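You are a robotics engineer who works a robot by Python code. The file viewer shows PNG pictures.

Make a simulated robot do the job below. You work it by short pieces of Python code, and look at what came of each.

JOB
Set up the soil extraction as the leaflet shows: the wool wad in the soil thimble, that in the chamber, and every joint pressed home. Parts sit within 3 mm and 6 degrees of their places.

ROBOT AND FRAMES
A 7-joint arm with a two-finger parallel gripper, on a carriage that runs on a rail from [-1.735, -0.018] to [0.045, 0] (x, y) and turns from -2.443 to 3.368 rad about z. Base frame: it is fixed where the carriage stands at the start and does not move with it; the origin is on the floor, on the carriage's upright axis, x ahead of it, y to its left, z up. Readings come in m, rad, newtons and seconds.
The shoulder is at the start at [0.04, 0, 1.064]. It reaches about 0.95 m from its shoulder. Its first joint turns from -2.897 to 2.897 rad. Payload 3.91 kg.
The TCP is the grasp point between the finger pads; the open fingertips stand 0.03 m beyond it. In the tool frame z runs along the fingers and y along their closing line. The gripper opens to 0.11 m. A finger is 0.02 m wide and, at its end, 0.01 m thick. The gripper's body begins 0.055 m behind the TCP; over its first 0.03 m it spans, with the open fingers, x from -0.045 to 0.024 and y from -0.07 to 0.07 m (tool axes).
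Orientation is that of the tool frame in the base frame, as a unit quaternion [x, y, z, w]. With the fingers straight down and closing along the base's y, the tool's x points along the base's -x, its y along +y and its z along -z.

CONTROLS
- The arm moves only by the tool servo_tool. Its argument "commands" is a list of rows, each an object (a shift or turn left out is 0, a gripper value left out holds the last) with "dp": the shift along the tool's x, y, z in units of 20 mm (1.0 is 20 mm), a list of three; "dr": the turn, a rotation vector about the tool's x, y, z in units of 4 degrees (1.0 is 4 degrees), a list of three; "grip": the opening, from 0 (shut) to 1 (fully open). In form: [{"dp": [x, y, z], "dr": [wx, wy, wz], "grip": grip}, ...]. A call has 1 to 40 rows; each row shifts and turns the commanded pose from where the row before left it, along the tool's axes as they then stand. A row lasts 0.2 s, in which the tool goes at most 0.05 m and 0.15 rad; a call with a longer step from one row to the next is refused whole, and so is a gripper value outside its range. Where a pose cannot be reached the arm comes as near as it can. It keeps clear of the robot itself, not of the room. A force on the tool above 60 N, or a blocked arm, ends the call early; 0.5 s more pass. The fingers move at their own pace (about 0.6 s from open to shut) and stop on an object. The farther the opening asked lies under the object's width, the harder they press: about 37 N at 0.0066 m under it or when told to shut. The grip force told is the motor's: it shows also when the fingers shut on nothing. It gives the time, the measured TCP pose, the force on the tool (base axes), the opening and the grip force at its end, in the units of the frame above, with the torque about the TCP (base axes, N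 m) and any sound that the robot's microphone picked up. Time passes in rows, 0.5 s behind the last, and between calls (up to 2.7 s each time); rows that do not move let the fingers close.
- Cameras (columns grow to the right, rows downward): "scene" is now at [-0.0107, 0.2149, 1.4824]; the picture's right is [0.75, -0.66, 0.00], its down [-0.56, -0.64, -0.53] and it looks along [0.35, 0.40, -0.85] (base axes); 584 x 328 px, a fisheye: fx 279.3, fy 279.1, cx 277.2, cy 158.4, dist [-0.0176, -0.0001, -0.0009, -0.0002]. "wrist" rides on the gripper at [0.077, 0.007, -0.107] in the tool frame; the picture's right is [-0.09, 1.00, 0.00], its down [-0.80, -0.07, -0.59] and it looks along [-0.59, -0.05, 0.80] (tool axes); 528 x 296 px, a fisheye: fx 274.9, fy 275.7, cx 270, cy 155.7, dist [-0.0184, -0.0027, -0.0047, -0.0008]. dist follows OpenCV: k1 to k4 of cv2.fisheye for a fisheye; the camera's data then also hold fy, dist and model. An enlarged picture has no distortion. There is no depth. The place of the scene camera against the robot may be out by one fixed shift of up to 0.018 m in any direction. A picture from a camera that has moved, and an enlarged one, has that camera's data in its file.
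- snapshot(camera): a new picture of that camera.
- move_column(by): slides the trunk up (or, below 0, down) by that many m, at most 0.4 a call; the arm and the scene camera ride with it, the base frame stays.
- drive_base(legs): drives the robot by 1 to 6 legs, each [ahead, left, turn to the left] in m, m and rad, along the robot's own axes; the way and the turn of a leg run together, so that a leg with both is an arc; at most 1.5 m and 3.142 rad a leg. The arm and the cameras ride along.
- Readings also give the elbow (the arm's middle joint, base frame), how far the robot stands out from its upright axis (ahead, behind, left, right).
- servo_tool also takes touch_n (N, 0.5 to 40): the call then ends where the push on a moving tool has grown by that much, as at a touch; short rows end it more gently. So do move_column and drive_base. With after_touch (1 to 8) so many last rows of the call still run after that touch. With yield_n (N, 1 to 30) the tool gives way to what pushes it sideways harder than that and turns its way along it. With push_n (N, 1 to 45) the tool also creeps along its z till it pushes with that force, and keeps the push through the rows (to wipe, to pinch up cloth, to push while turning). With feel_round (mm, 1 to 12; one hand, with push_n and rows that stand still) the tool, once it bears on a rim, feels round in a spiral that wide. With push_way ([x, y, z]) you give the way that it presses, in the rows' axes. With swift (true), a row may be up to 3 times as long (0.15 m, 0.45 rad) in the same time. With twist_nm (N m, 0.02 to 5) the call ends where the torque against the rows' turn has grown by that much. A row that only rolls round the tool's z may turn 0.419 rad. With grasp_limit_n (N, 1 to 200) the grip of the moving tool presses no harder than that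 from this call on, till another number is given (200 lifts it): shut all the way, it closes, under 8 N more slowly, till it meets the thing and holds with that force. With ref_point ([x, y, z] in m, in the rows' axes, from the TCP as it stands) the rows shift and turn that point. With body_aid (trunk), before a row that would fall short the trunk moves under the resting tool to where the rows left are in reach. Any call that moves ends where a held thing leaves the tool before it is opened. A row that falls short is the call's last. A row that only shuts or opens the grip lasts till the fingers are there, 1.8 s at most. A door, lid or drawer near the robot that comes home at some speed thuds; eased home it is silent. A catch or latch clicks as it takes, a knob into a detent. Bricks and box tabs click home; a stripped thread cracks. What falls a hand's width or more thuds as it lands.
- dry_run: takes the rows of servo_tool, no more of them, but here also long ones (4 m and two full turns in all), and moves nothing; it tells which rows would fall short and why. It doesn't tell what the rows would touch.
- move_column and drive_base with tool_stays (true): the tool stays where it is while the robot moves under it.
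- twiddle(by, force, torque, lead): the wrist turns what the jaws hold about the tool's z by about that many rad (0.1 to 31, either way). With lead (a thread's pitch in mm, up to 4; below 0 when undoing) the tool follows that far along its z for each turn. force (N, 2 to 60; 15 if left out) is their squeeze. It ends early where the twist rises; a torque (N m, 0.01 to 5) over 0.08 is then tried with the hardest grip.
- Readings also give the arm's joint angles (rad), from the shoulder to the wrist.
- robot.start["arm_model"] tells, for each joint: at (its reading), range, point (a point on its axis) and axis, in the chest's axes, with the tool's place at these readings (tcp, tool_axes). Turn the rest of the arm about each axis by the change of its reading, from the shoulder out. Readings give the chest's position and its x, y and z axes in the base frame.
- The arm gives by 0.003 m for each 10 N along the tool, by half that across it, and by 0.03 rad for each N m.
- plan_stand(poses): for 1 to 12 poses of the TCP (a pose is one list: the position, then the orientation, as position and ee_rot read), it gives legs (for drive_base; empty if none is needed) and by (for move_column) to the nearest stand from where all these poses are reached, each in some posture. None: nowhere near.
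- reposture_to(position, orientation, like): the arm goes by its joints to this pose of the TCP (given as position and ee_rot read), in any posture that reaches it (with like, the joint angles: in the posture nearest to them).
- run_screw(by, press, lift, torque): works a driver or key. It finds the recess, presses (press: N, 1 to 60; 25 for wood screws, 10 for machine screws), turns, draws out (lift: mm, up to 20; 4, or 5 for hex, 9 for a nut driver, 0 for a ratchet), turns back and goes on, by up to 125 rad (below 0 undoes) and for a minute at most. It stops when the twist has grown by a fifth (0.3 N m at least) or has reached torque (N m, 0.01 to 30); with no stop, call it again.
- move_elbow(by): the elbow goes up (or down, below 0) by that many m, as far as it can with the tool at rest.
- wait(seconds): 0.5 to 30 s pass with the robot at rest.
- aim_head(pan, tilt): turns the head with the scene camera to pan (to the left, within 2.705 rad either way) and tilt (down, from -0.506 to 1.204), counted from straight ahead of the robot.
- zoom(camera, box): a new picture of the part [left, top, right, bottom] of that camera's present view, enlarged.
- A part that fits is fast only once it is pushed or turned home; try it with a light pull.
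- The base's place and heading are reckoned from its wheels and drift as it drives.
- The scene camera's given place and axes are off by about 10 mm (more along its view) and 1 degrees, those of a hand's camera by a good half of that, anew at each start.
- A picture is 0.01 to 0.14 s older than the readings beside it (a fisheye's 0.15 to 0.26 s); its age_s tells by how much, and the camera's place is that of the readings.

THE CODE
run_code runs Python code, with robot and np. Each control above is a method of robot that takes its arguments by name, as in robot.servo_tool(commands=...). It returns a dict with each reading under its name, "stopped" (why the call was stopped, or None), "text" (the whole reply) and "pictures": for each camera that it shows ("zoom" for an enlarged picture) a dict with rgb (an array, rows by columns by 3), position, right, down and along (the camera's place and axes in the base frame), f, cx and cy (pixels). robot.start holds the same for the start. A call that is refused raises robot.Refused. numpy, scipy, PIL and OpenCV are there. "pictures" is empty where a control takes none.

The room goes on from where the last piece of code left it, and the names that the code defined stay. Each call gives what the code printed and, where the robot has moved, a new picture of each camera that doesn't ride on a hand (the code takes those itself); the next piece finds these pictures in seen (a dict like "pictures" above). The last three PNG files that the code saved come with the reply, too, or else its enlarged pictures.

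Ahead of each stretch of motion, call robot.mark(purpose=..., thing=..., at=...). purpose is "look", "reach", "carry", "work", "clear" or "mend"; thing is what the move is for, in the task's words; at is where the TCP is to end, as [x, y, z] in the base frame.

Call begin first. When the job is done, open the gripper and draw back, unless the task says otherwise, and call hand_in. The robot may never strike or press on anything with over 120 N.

Request:
begin()

```text
The code runs in /workdir/runs/start0.
time_s: 0.0
position: [-0.0217, 0.3981, 1.1518]
ee_rot: [0.001, 1.0, 0.0, 0.0]
wrist_force: [0.1, -0.8, -0.4]
ft_torque: [0.02, 0.0, 0.01]
opening: 0.1101
finger_force: 0.1
joint angles: [-0.649, 0.079, 1.131, 1.878, -0.077, 1.23, 1.805]
elbow: [0.0583, 0.0538, 1.4424]
trunk travel left (down, up): [-0.509, 0.081]
robot x, y, heading: [-0.002, -0.0015, -0.002]
stands out: [0.257, 1.946, 0.468, 0.209]
chest position: [-0.0004, 0.0009, 1.0634]
chest axes: [[1.0, 0.0, 0.0], [0.0, 1.0, 0.0], [0.0, 0.0, 1.0]]
head pan, tilt: [0.852, 1.014]
at 0 s; pictures: scene
```

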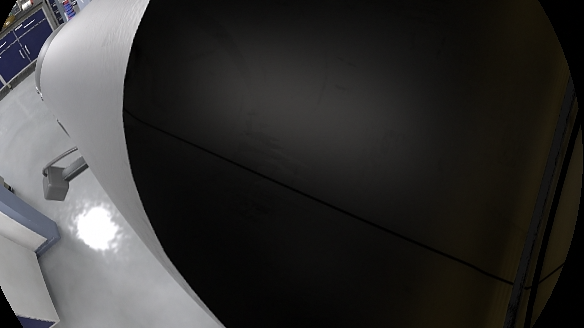

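```python
import numpy as np, json
from PIL import Image
for k,v in robot.start.items():
    if k=='pictures':
        for c,p in v.items():
            print(c,{kk:(vv if kk!='rgb' else vv.shape) for kk,vv in p.items()})
    else: print(k,':',v)
r=robot.snapshot(camera='wrist')
p=r['pictures']['wrist']
print({kk:(vv if kk!='rgb' else vv.shape) for kk,vv in p.items()})
Image.fromarray(p['rgb']).resize((1056,592)).save('w.png')
```

```text
stopped : None
text : time_s: 0.0
position: [-0.0217, 0.3981, 1.1518]
ee_rot: [0.001, 1.0, 0.0, 0.0]
wrist_force: [0.1, -0.8, -0.4]
ft_torque: [0.02, 0.0, 0.01]
opening: 0.1101
finger_force: 0.1
joint angles: [-0.649, 0.079, 1.131, 1.878, -0.077, 1.23, 1.805]
elbow: [0.0583, 0.0538, 1.4424]
trunk travel left (down, up): [-0.509, 0.081]
robot x, y, heading: [-0.002, -0.0015, -0.002]
stands out: [0.257, 1.946, 0.468, 0.209]
chest position: [-0.0004, 0.0009, 1.0634]
chest axes: [[1.0, 0.0, 0.0], [0.0, 1.0, 0.0], [0.0, 0.0, 1.0]]
head pan, tilt: [0.852, 1.014]
time_s : 0.0
position : [-0.0217, 0.3981, 1.1518]
ee_rot : [0.001, 1.0, 0.0, 0.0]
wrist_force : [0.1, -0.8, -0.4]
ft_torque : [0.02, 0.0, 0.01]
opening : 0.1101
finger_force : 0.1
joint angles : [-0.649, 0.079, 1.131, 1.878, -0.077, 1.23, 1.805]
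elbow : [0.0583, 0.0538, 1.4424]
trunk travel left (down, up) : [-0.509, 0.081]
robot x, y, heading : [-0.002, -0.0015, -0.002]
stands out : [0.257, 1.946, 0.468, 0.209]
chest position : [-0.0004, 0.0009, 1.0634]
chest axes : [[1.0, 0.0, 0.0], [0.0, 1.0, 0.0], [0.0, 0.0, 1.0]]
head pan, tilt : [0.852, 1.014]
scene {'position': array([-0.0107,  0.2149,  1.4824]), 'right': array([ 0.7524, -0.6587,  0.    ]), 'down': array([-0.5595, -0.639 , -0.5278]), 'along': array([ 0.3477,  0.3971, -0.8493]), 'f': 279.3, 'cx': 277.2, 'cy': 158.4, 'fy': 279.1, 'dist': array([-0.0176, -0.0001, -0.0009, -0.0002]), 'model': 'fisheye', 'age_s': 0.215, 'rgb': (328, 584, 3)}
wrist {'position': array([-0.1011,  0.4053,  1.2584]), 'right': array([8.830e-02, 9.961e-01, 4.000e-04]), 'down': array([ 0.8015, -0.0713,  0.5938]), 'along': array([ 0.5915, -0.0521, -0.8046]), 'f': 274.9, 'cx': 270.0, 'cy': 155.7, 'fy': 275.7, 'dist': array([-0.0184, -0.0027, -0.0047, -0.0008]), 'model': 'fisheye', 'age_s': 0.187, 'rgb': (296, 528, 3)}
arm_model : {'at': [-0.64874, 0.07924, 1.13115, 1.87763, -0.0761, 1.23116, 1.80415], 'range': [[-2.86234, 2.86234], [-1.46608, 2.05949], [-2.56563, 2.56563], [0.03491, 2.56563], [-2.86234, 2.86234], [-2.00713, 2.00713], [-3.00197, 3.00197]], 'point': [[0.04, 0.0, -0.16], [0.04, 0.0, 0.0], [0.0472, 0.0055, 0.1136], [0.0561, 0.0551, 0.3775], [0.0309, 0.1737, 0.3747], [-0.0225, 0.3982, 0.2931], [-0.0225, 0.3982, 0.2231]], 'axis': [[0.0, 0.0, -1.0], [-0.6041, 0.7969, 0.0], [0.0631, 0.0478, 0.9969], [-0.976, -0.2058, 0.0716], [-0.2179, 0.9173, -0.3332], [-0.9729, -0.2311, 0.0], [0.0, 0.0, -1.0]], 'slides': [False, False, False, False, False, False, False], 'tcp': [-0.0225, 0.3982, 0.0881], 'tool_axes': [[-1.0, 0.0001, 0.0], [0.0001, 1.0, 0.0], [0.0, 0.0, -1.0]]}
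{'position': array([-0.1011,  0.4053,  1.2584]), 'right': array([8.830e-02, 9.961e-01, 4.000e-04]), 'down': array([ 0.8015, -0.0713,  0.5938]), 'along': array([ 0.5915, -0.0521, -0.8046]), 'f': 274.9, 'cx': 270.0, 'cy': 155.7, 'fy': 275.7, 'dist': array([-0.0184, -0.0027, -0.0047, -0.0008]), 'model': 'fisheye', 'age_s': 0.187, 'rgb': (296, 528, 3)}
at 0 s; pictures: w.png
```

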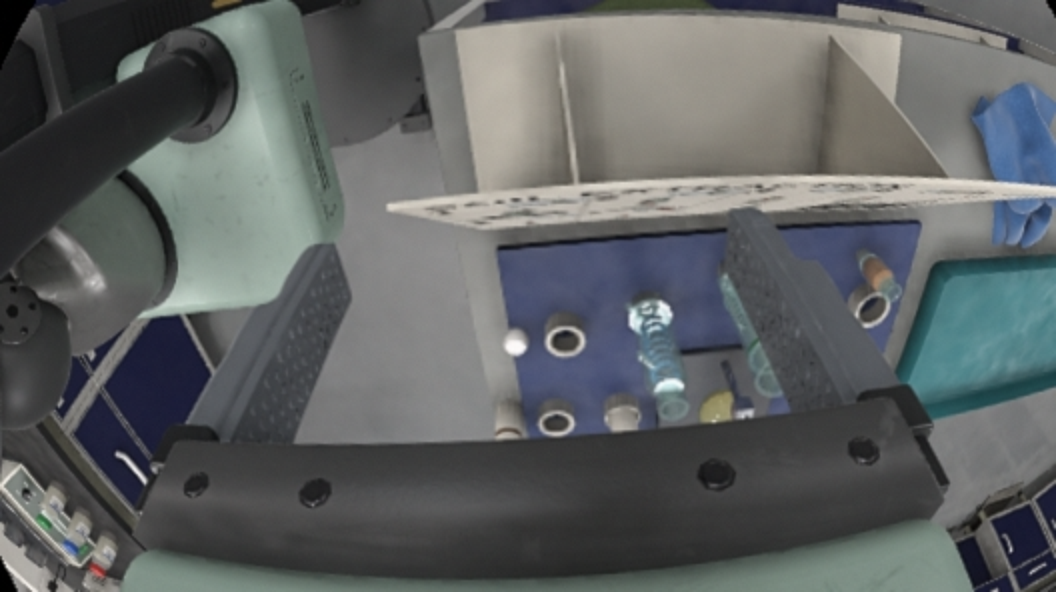

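```python
def info(p): return {kk:(np.round(vv,4).tolist() if isinstance(vv,np.ndarray) else vv) for kk,vv in p.items() if kk!='rgb'}
r=robot.zoom(camera='wrist',box=[235,110,395,230]); p=r['pictures']['zoom']; print(info(p),p['rgb'].shape); Image.fromarray(p['rgb']).save('a.png')
r=robot.zoom(camera='wrist',box=[340,100,500,220]); p=r['pictures']['zoom']; print(info(p),p['rgb'].shape); Image.fromarray(p['rgb']).save('b.png')
r=robot.zoom(camera='wrist',box=[180,0,528,150]); p=r['pictures']['zoom']; print(info(p),p['rgb'].shape); Image.fromarray(p['rgb']).save('c.png')
```

```text
{'position': [-0.1011, 0.4053, 1.2584], 'right': [0.0883, 0.9961, 0.0004], 'down': [0.8015, -0.0713, 0.5938], 'along': [0.5915, -0.0521, -0.8046], 'f': 828.8, 'cx': 108.7, 'cy': 214.6, 'age_s': 0.187} (528, 528, 3)
{'position': [-0.1011, 0.4053, 1.2584], 'right': [0.0883, 0.9961, 0.0004], 'down': [0.8015, -0.0713, 0.5938], 'along': [0.5915, -0.0521, -0.8046], 'f': 576.3, 'cx': -150.5, 'cy': 250.6, 'age_s': 0.187} (528, 528, 3)
{'position': [-0.1011, 0.4053, 1.2584], 'right': [0.0883, 0.9961, 0.0004], 'down': [0.8015, -0.0713, 0.5938], 'along': [0.5915, -0.0521, -0.8046], 'f': 208.5, 'cx': 80.7, 'cy': 446.9, 'age_s': 0.187} (528, 528, 3)
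at 0 s; pictures: a.png, b.png, c.png
```

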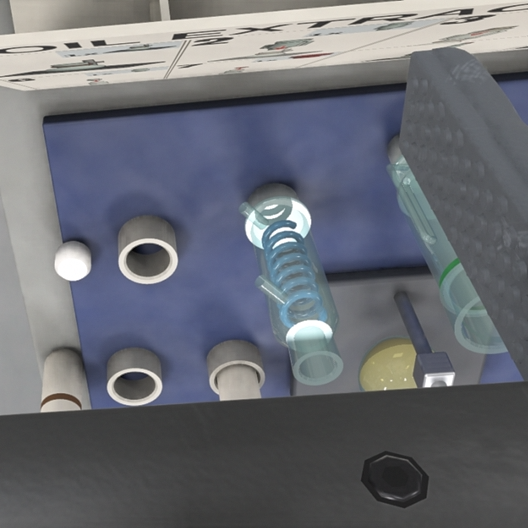

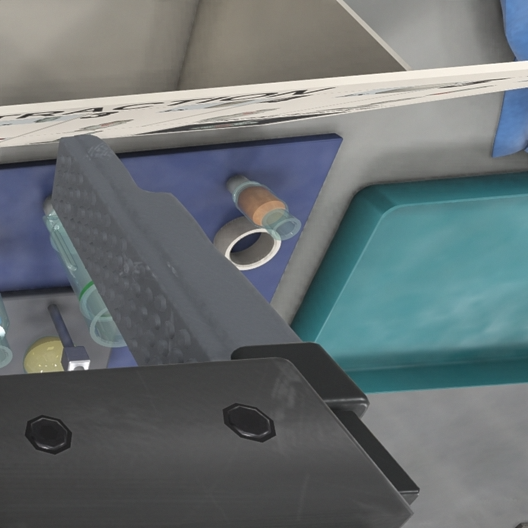

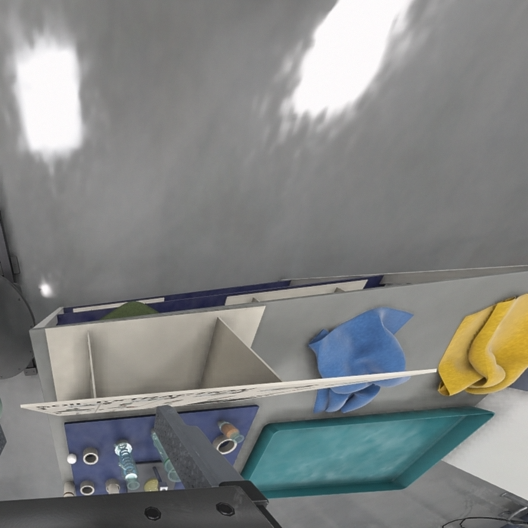

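```python
from scipy.spatial.transform import Rotation as Rot, Slerp
from scipy.optimize import least_squares
import cv2
ST={'r':robot.start}
def upd(r):
    if 'position' in r: ST['r']=r
    return r
def pose():
    r=ST['r']; return np.array(r['position'],float),Rot.from_quat(r['ee_rot'])
def brief(r):
    print({k:r.get(k) for k in ['stopped','time_s','position','ee_rot','wrist_force','ft_torque','opening','finger_force','joint angles','trunk travel left (down, up)']})
    ex=[l for l in r['text'].split('\n') if l.split(':')[0] not in robot.start]
    if ex: print('EXTRA:',ex)
def Rdown(az_deg,tilt=0):
    # tool z down; the camera looks out toward azimuth az (tool -x); tilt leans the fingers toward az
    a=np.radians(az_deg); d=np.array([np.cos(a),np.sin(a),0]); t=np.radians(tilt)
    z=-np.cos(t)*np.array([0,0,1.])+np.sin(t)*d
    x=-np.cos(t)*d-np.sin(t)*np.array([0,0,1.])
    return Rot.from_matrix(np.c_[x,np.cross(z,x),z])
def rows_from(poses,p0,R0,grips=None):
    rows=[];p,R=p0,R0
    for i,(q,S) in enumerate(poses):
        row={'dp':(R.inv().apply(q-p)/0.02).tolist(),'dr':((R.inv()*S).as_rotvec()/np.radians(4)).tolist()}
        if grips is not None and grips[i] is not None: row['grip']=float(grips[i])
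        rows.append(row); p,R=q,S
    return rows
def path(wps,p0=None,R0=None,v=0.035,w=0.11,blend=0.03,nmin=3):
    # wps: list of (pos,Rot); a smooth path through them with eased ends and rounded corners
    if p0 is None: p0,R0=pose()
    P=[np.array(p0,float)]+[np.array(a,float) for a,_ in wps]; Rs=[R0]+[b for _,b in wps]
    L=[max(np.linalg.norm(P[i+1]-P[i])/v,(Rs[i].inv()*Rs[i+1]).magnitude()/w,1e-4) for i in range(len(wps))]
    T=np.r_[0,np.cumsum(L)]; sl=Slerp(T,Rot.concatenate(Rs)); P=np.array(P)
    lin=lambda t: np.array([np.interp(t,T,P[:,k]) for k in range(3)])
    def pos(t):
        for i in range(1,len(P)-1):
            d0=np.linalg.norm(P[i]-P[i-1]);d1=np.linalg.norm(P[i+1]-P[i])
            if d0<1e-5 or d1<1e-5: continue
            a=L[i-1]*min(0.5,blend/d0);b=L[i]*min(0.5,blend/d1)
            if T[i]-a<t<T[i]+b:
                u=(t-T[i]+a)/(a+b); return (1-u)**2*lin(T[i]-a)+2*u*(1-u)*P[i]+u*u*lin(T[i]+b)
        return lin(t)
    n=max(nmin,int(np.ceil(T[-1]+2)))
    sp=np.array([min(1,(i+1)/3,(n-i)/3) for i in range(n)]); ts=np.minimum(np.cumsum(sp)/sp.sum()*T[-1],T[-1])
    return [(pos(t),sl(t)) for t in ts],p0,R0
def go(wps,grip=None,gat=0,dry=False,v=0.035,w=0.11,blend=0.03,nmin=3,still=0,**kw):
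    ps,p0,R0=path(wps,v=v,w=w,blend=blend,nmin=nmin)
    g=[None]*len(ps)
    if grip is not None: g[min(gat,len(ps)-1)]=grip
    rows=rows_from(ps,p0,R0,g)+[{'dp':[0,0,0]}]*still
    if dry:
        r=robot.dry_run(commands=rows[:40]); print(len(rows),r['text']); return r
    for i in range(0,len(rows),40):
        r=upd(robot.servo_tool(commands=rows[i:i+40],**kw))
        if r['stopped']: break
    brief(r); p,R=pose(); print('err mm',np.round((p-wps[-1][0])*1000,1),'deg',np.round(np.degrees((R*wps[-1][1].inv()).as_rotvec()),2))
    return r
def ray(p,u,v):
    x=(u-p['cx'])/p['f'];y=(v-p['cy'])/p.get('fy',p['f'])
    if p.get('model')=='fisheye':
        td=np.hypot(x,y);t=td;k=p['dist']
        for _ in range(20): t=td/(1+k[0]*t**2+k[1]*t**4+k[2]*t**6+k[3]*t**8)
        d=np.array([x/td*np.sin(t),y/td*np.sin(t),np.cos(t)]) if td>1e-9 else np.array([0,0,1.])
    else: d=np.array([x,y,1.])
    d=d[0]*np.array(p['right'])+d[1]*np.array(p['down'])+d[2]*np.array(p['along'])
    return np.array(p['position']),d/np.linalg.norm(d)
def proj(p,X):
    X=np.atleast_2d(X)-np.array(p['position']); x=X@p['right'];y=X@p['down'];z=X@p['along']
    if p.get('model')=='fisheye':
        r=np.hypot(x,y)+1e-12;t=np.arctan2(r,z);k=p['dist'];td=t*(1+k[0]*t**2+k[1]*t**4+k[2]*t**6+k[3]*t**8)
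        a=x/r*td;b=y/r*td
    else: a=x/z;b=y/z
    return np.c_[p['cx']+p['f']*a,p['cy']+p.get('fy',p['f'])*b].squeeze()
def atz(p,u,v,z):
    o,d=ray(p,u,v);return o+d*(z-o[2])/d[2]
def tri(obs):
    A=np.zeros((3,3));b=np.zeros(3);rs=[ray(*o) for o in obs]
    for o,d in rs: M=np.eye(3)-np.outer(d,d);A+=M;b+=M@o
    X=np.linalg.solve(A,b); return X,[round(1000*np.linalg.norm(np.cross(X-o,d)),1) for o,d in rs]
PIC={}
def save(p,name,s=1):
    im=Image.fromarray(p['rgb'])
    if s!=1: im=im.resize((int(im.width*s),int(im.height*s)),Image.LANCZOS)
    im.save(name+'.png')
def snap(cam,name,s=2):
    p=robot.snapshot(camera=cam)['pictures'][cam];p['tcp']=pose();PIC[name]=p
    if s: save(p,name,s)
    return p
def zoom(cam,box,name,s=1):
    p=robot.zoom(camera=cam,box=[float(b) for b in box])['pictures']['zoom'];p['tcp']=pose();PIC[name]=p
    if s: save(p,name,s)
    return p
snap('wrist','w0',0)
zoom('wrist',[240,140,328,228],'w0a',2)
zoom('wrist',[305,130,400,225],'w0b',2)
zoom('wrist',[390,95,478,183],'w0c',2)
go([([0.03,0.38,1.21],Rdown(12)),([0.28,0.28,1.24],Rdown(75))],dry=True)
```

```text
15 every row is in reach
at 0 s; pictures: scene, w0a.png, w0b.png, w0c.png
```

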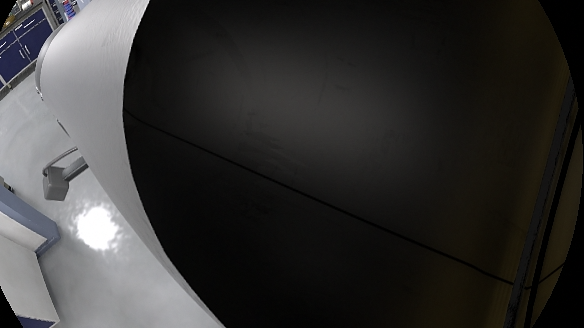

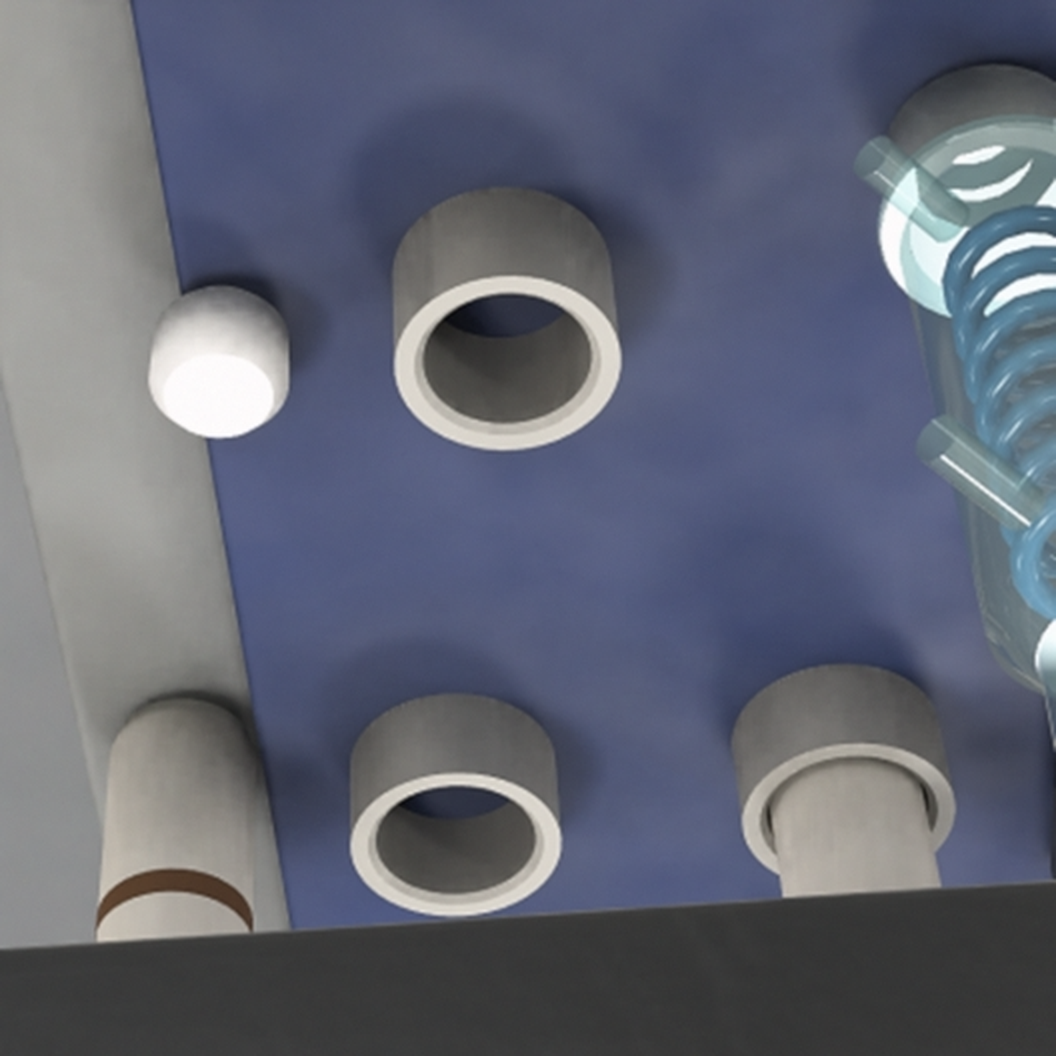

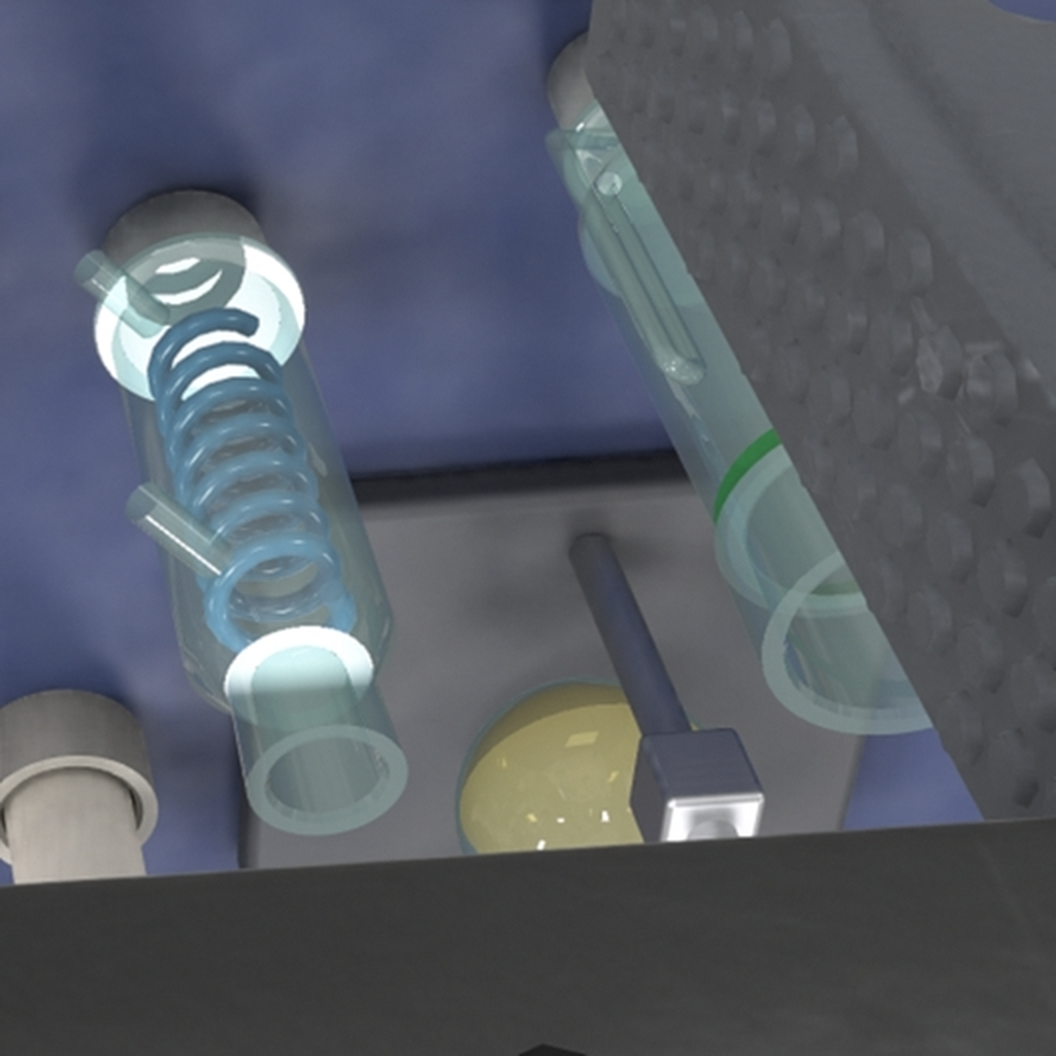

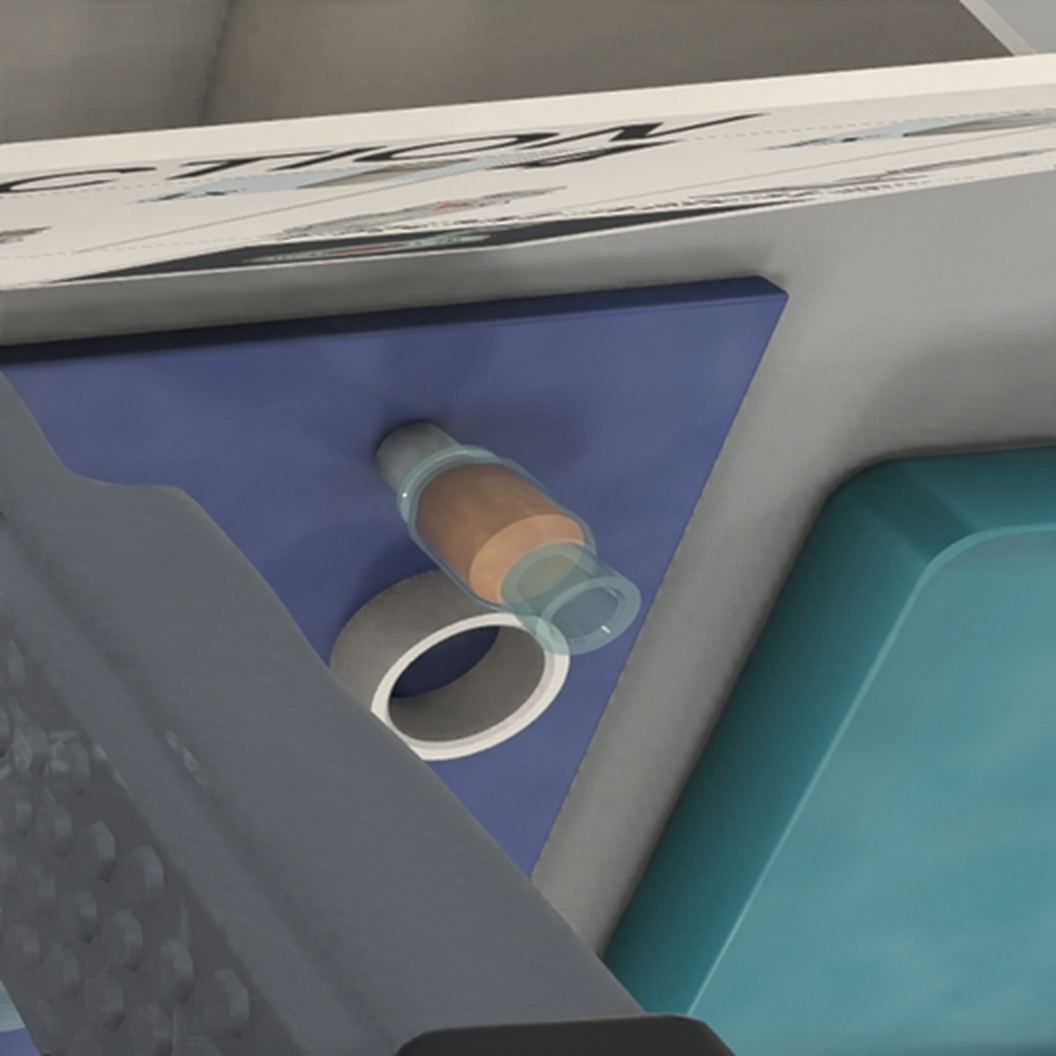

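```python
robot.mark(purpose='look',thing='leaflet',at=[0.30,0.33,1.21])
r=go([([0.05,0.385,1.19],Rdown(22)),([0.30,0.33,1.21],Rdown(100))])
snap('wrist','w1',2)
```

```text
{'stopped': None, 'time_s': 4.1, 'position': [0.2987, 0.3313, 1.2096], 'ee_rot': [0.768, -0.641, 0.0, -0.001], 'wrist_force': [-0.2, -0.8, 0.8], 'ft_torque': [-0.02, -0.02, -0.01], 'opening': 0.1101, 'finger_force': 0.1, 'joint angles': [-0.318, 0.072, 0.623, 1.689, -0.042, 1.393, -0.803], 'trunk travel left (down, up)': [-0.509, 0.081]}
EXTRA: ["joints allow a turn about the tool's z of: [3.84, -3.142]"]
err mm [-1.3  1.3 -0.4] deg [ 0.09 -0.07  0.3 ]
at 4 s; pictures: scene, w1.png
```

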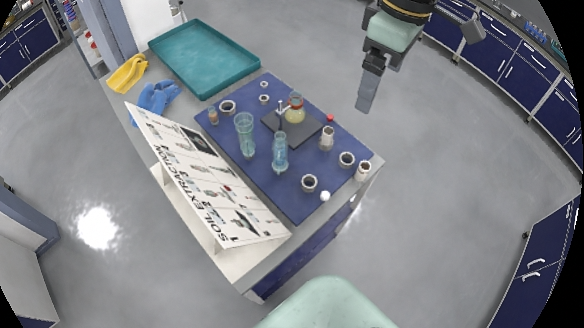

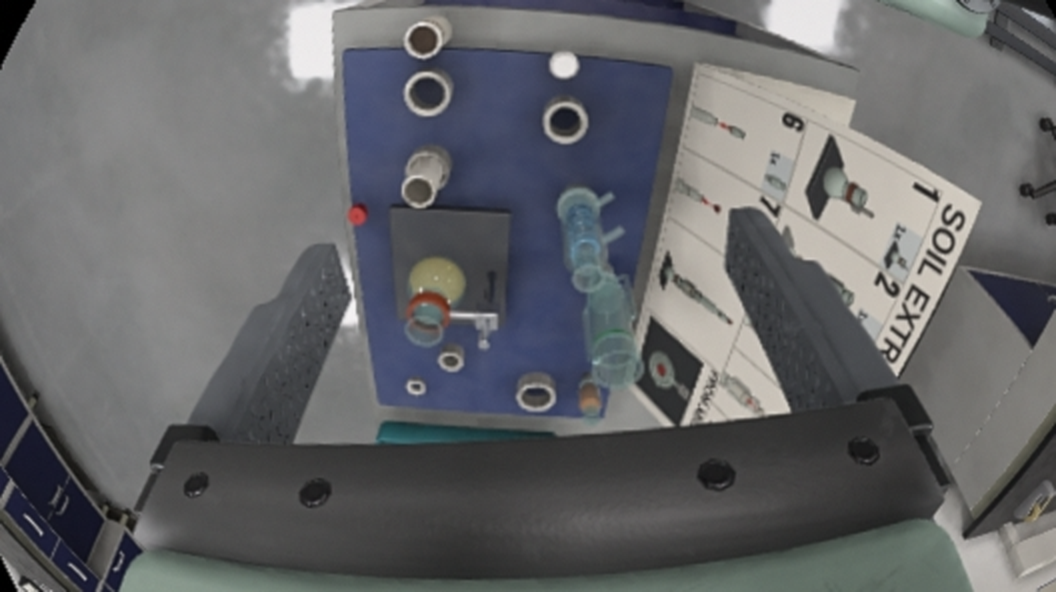

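```python
snap('scene','s1',0)
zoom('scene',[115,85,300,260],'s1L',2)
zoom('scene',[190,55,390,235],'s1M',2)
zoom('wrist',[310,20,500,220],'w1L',2)
```

```text
at 4 s; pictures: s1L.png, s1M.png, w1L.png
```

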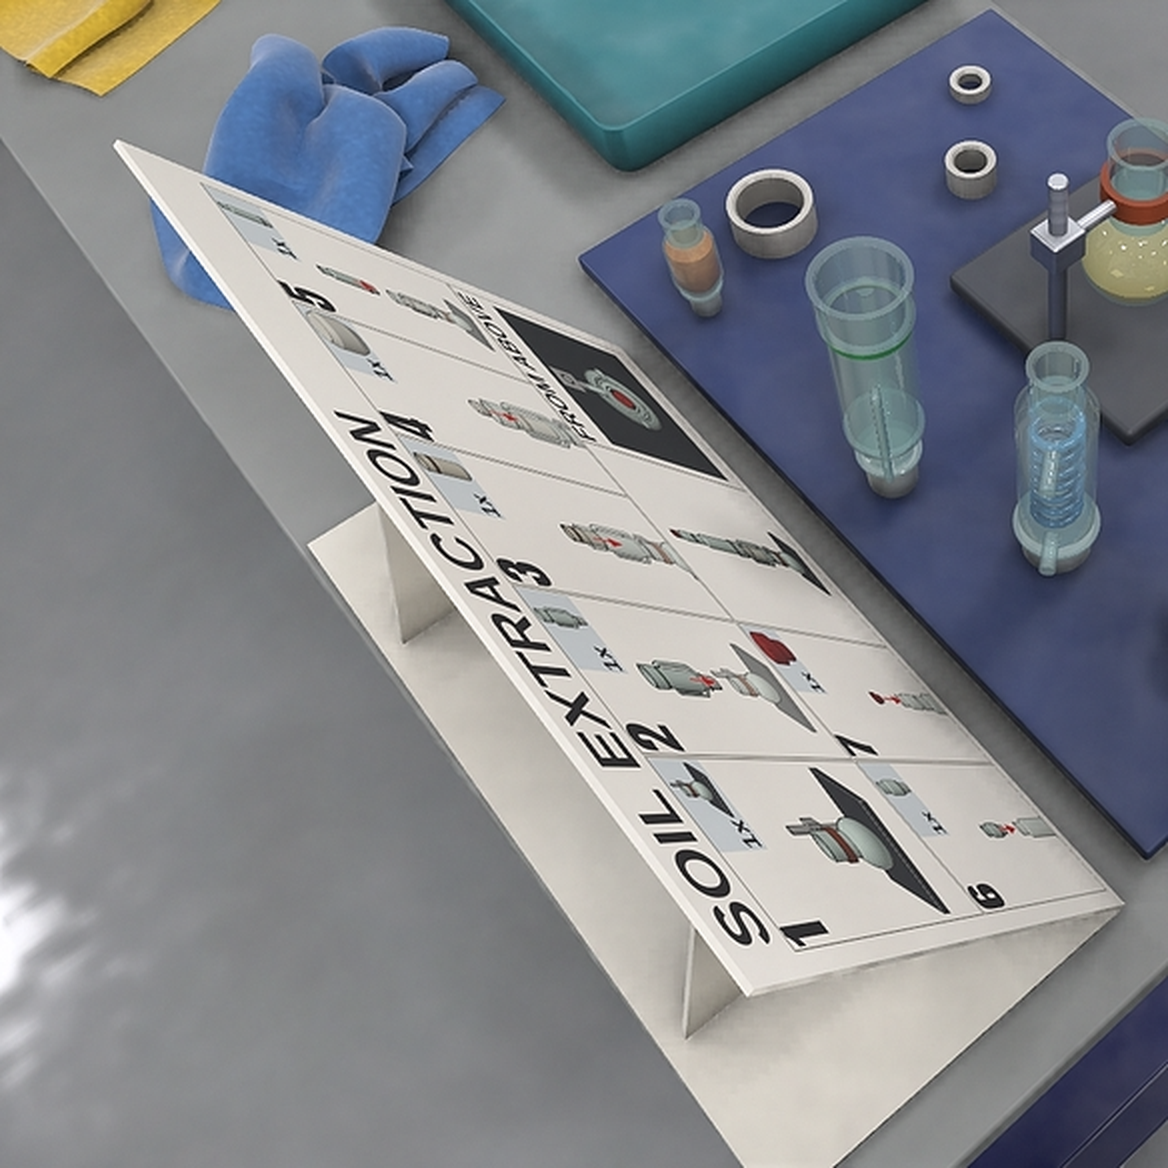

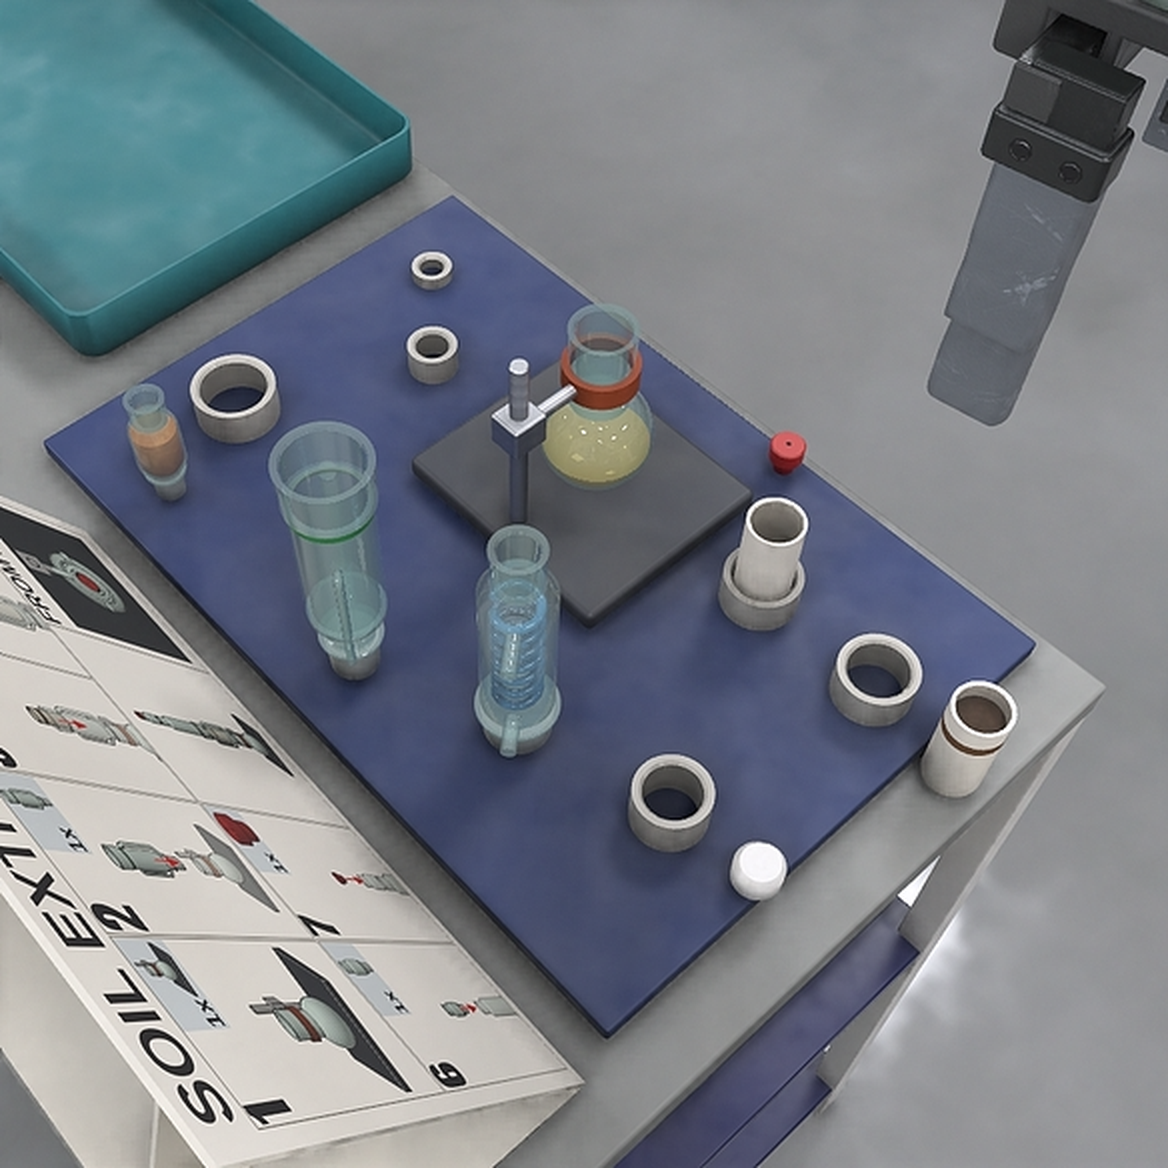

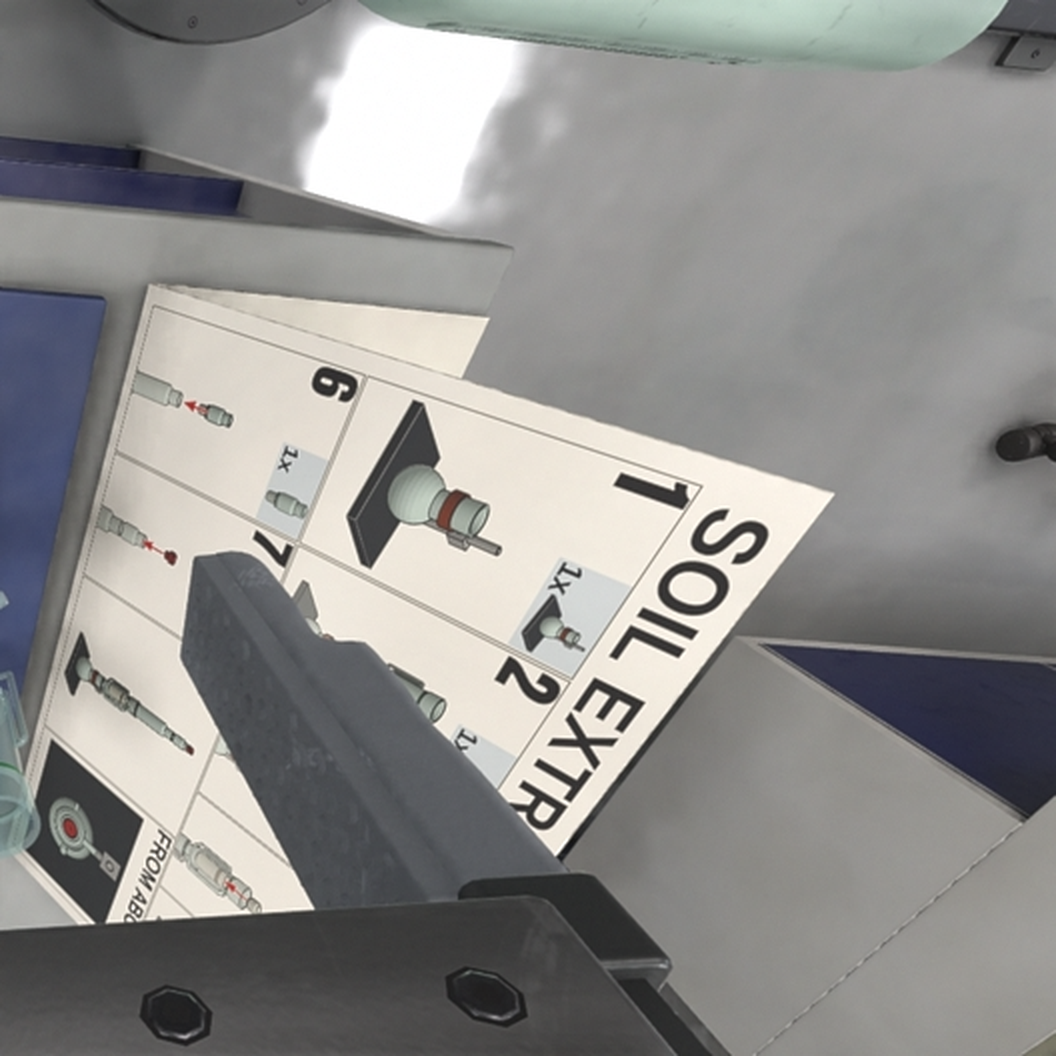

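```python
def U(name,u,v,s=2): return (PIC[name],(u+0.5)/s-0.5,(v+0.5)/s-0.5)
print('TL',tri([U('s1L',750,994),U('w1L',833,493),U('w0',388,208)]))
print('BL',tri([U('s1L',1123,903),U('w1L',148,286),U('w0',481,229)]))
def tiles(cam,box,step):
    T=[]
    for x in np.arange(box[0],box[2],step*0.85):
        for y in np.arange(box[1],box[3],step*0.85):
            W,H=(584,328) if cam=='scene' else (528,296)
            x0=min(x,W-step);y0=min(y,H-step)
            T.append(robot.zoom(camera=cam,box=[float(x0),float(y0),float(x0+step),float(y0+step)])['pictures']['zoom'])
    return T
def sample(T,X):
    h,w,_=X.shape;out=np.zeros((h,w,3));ws=np.zeros((h,w))+1e-9
    for p in T:
        uv=proj(p,X.reshape(-1,3)).reshape(h,w,2).astype(np.float32);n=p['rgb'].shape[0];m=p['rgb'].shape[1]
        wt=np.clip(np.minimum(np.minimum(uv[...,0],m-1-uv[...,0]),np.minimum(uv[...,1],n-1-uv[...,1])),0,None)**2
        if wt.max()==0: continue
        im=cv2.remap(p['rgb'],uv[...,0],uv[...,1],cv2.INTER_CUBIC);out+=im*wt[...,None];ws+=wt
    return (out/ws[...,None]).clip(0,255).astype(np.uint8)
TS1=tiles('scene',[118,62,385,250],80)
TW1=tiles('wrist',[160,0,490,220],80)
print(len(TS1),len(TW1))
H=cv2.getPerspectiveTransform(np.float32([[0,0],[1800,0],[1800,1000],[0,1000]]),np.float32([[750,994],[118,140],[624,356],[1123,903]])/2)
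g=np.stack(np.meshgrid(np.arange(1800),np.arange(1000)),-1).astype(np.float32)
uv=cv2.perspectiveTransform(g,H);p=PIC['s1L']
X=p['position']+((uv[...,0]-p['cx'])/p['f'])[...,None]*p['right']+((uv[...,1]-p['cy'])/p['f'])[...,None]*p['down']+p['along']
Image.fromarray(sample(TS1,X)).save('leaf.png')
```

```text
TL (array([-0.00703765,  0.33556464,  1.04916119]), [np.float64(8.3), np.float64(5.3), np.float64(4.4)])
BL (array([0.14635771, 0.33291943, 0.78895361]), [np.float64(8.7), np.float64(1.9), np.float64(8.8)])
12 20
at 4 s; pictures: leaf.png
```

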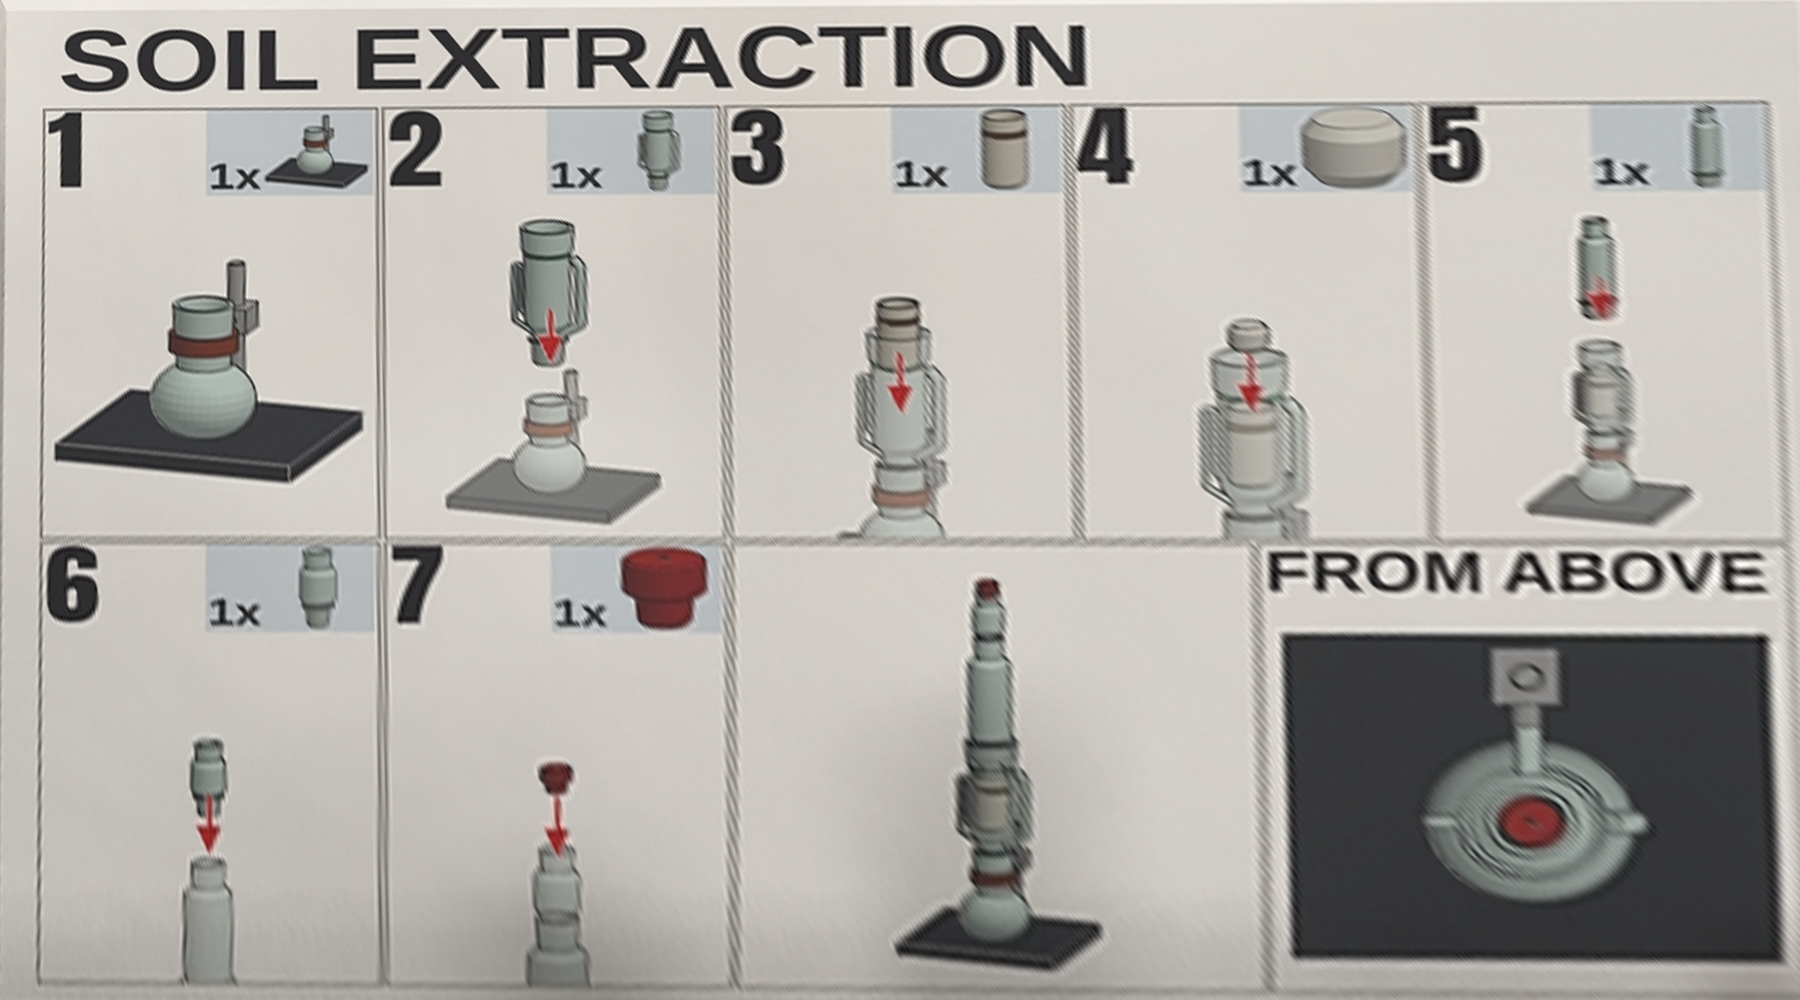

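```python
zoom('scene',[225,100,305,180],'s1a',2)
zoom('wrist',[255,85,345,215],'w1a',2)
zoom('wrist',[170,95,275,200],'w1b',2)
```

```text
at 4 s; pictures: s1a.png, w1a.png, w1b.png
```

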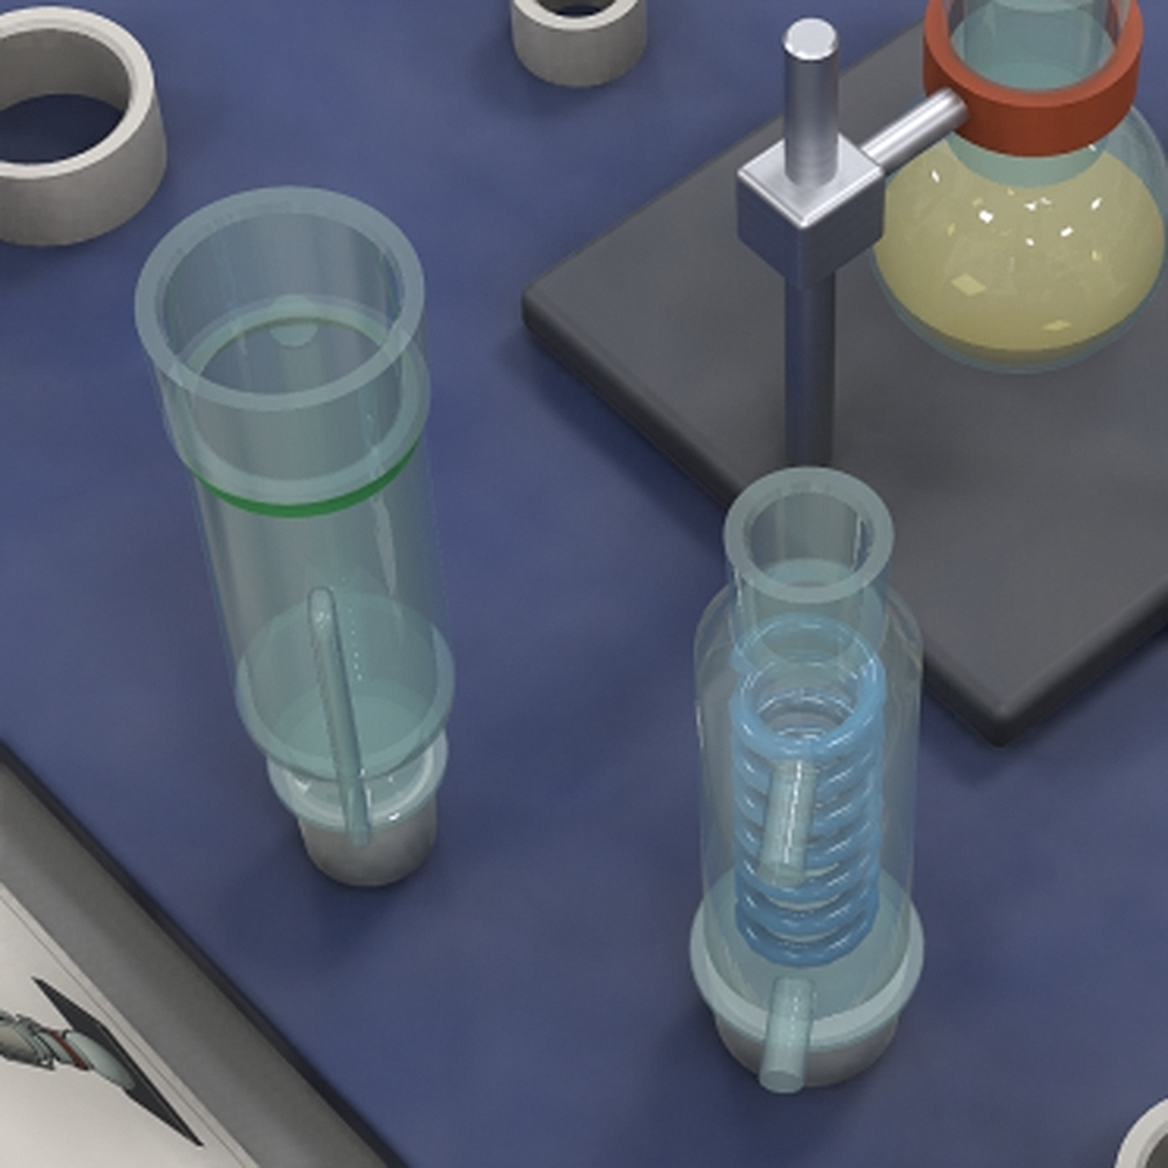

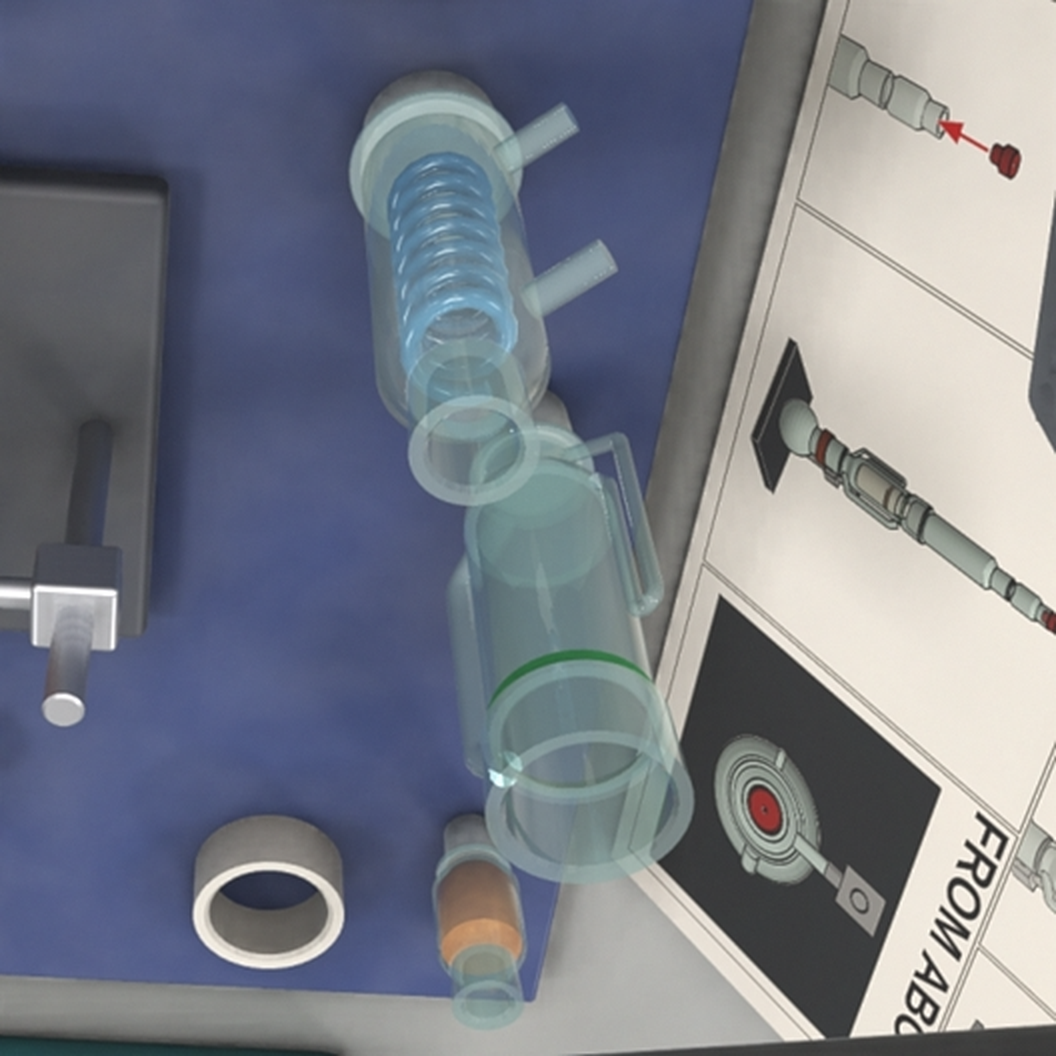

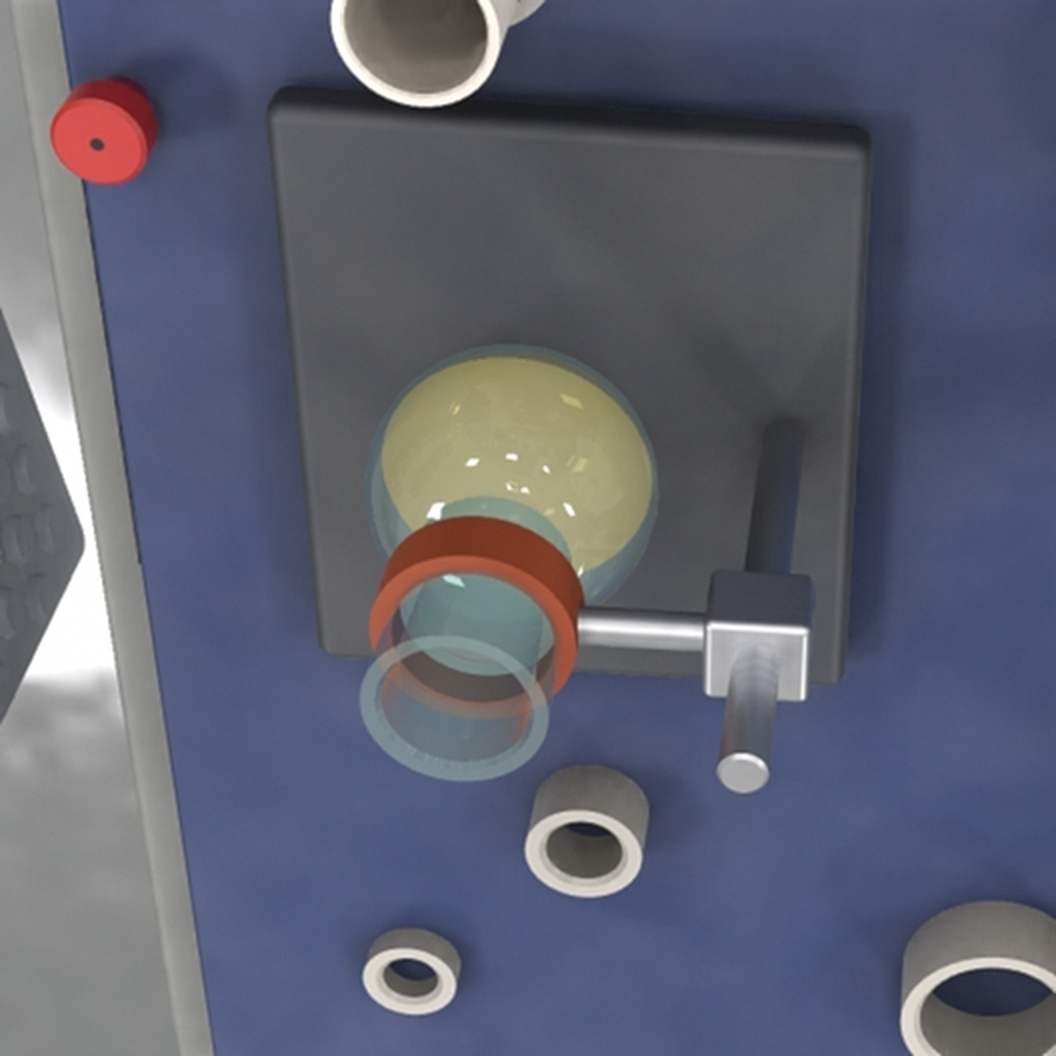

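```python
zoom('scene',[295,120,385,210],'s1b',2)
zoom('scene',[255,72,340,157],'s1c',2)
zoom('wrist',[190,0,305,110],'w1c',2)
```

```text
at 4 s; pictures: s1b.png, s1c.png, w1c.png
```

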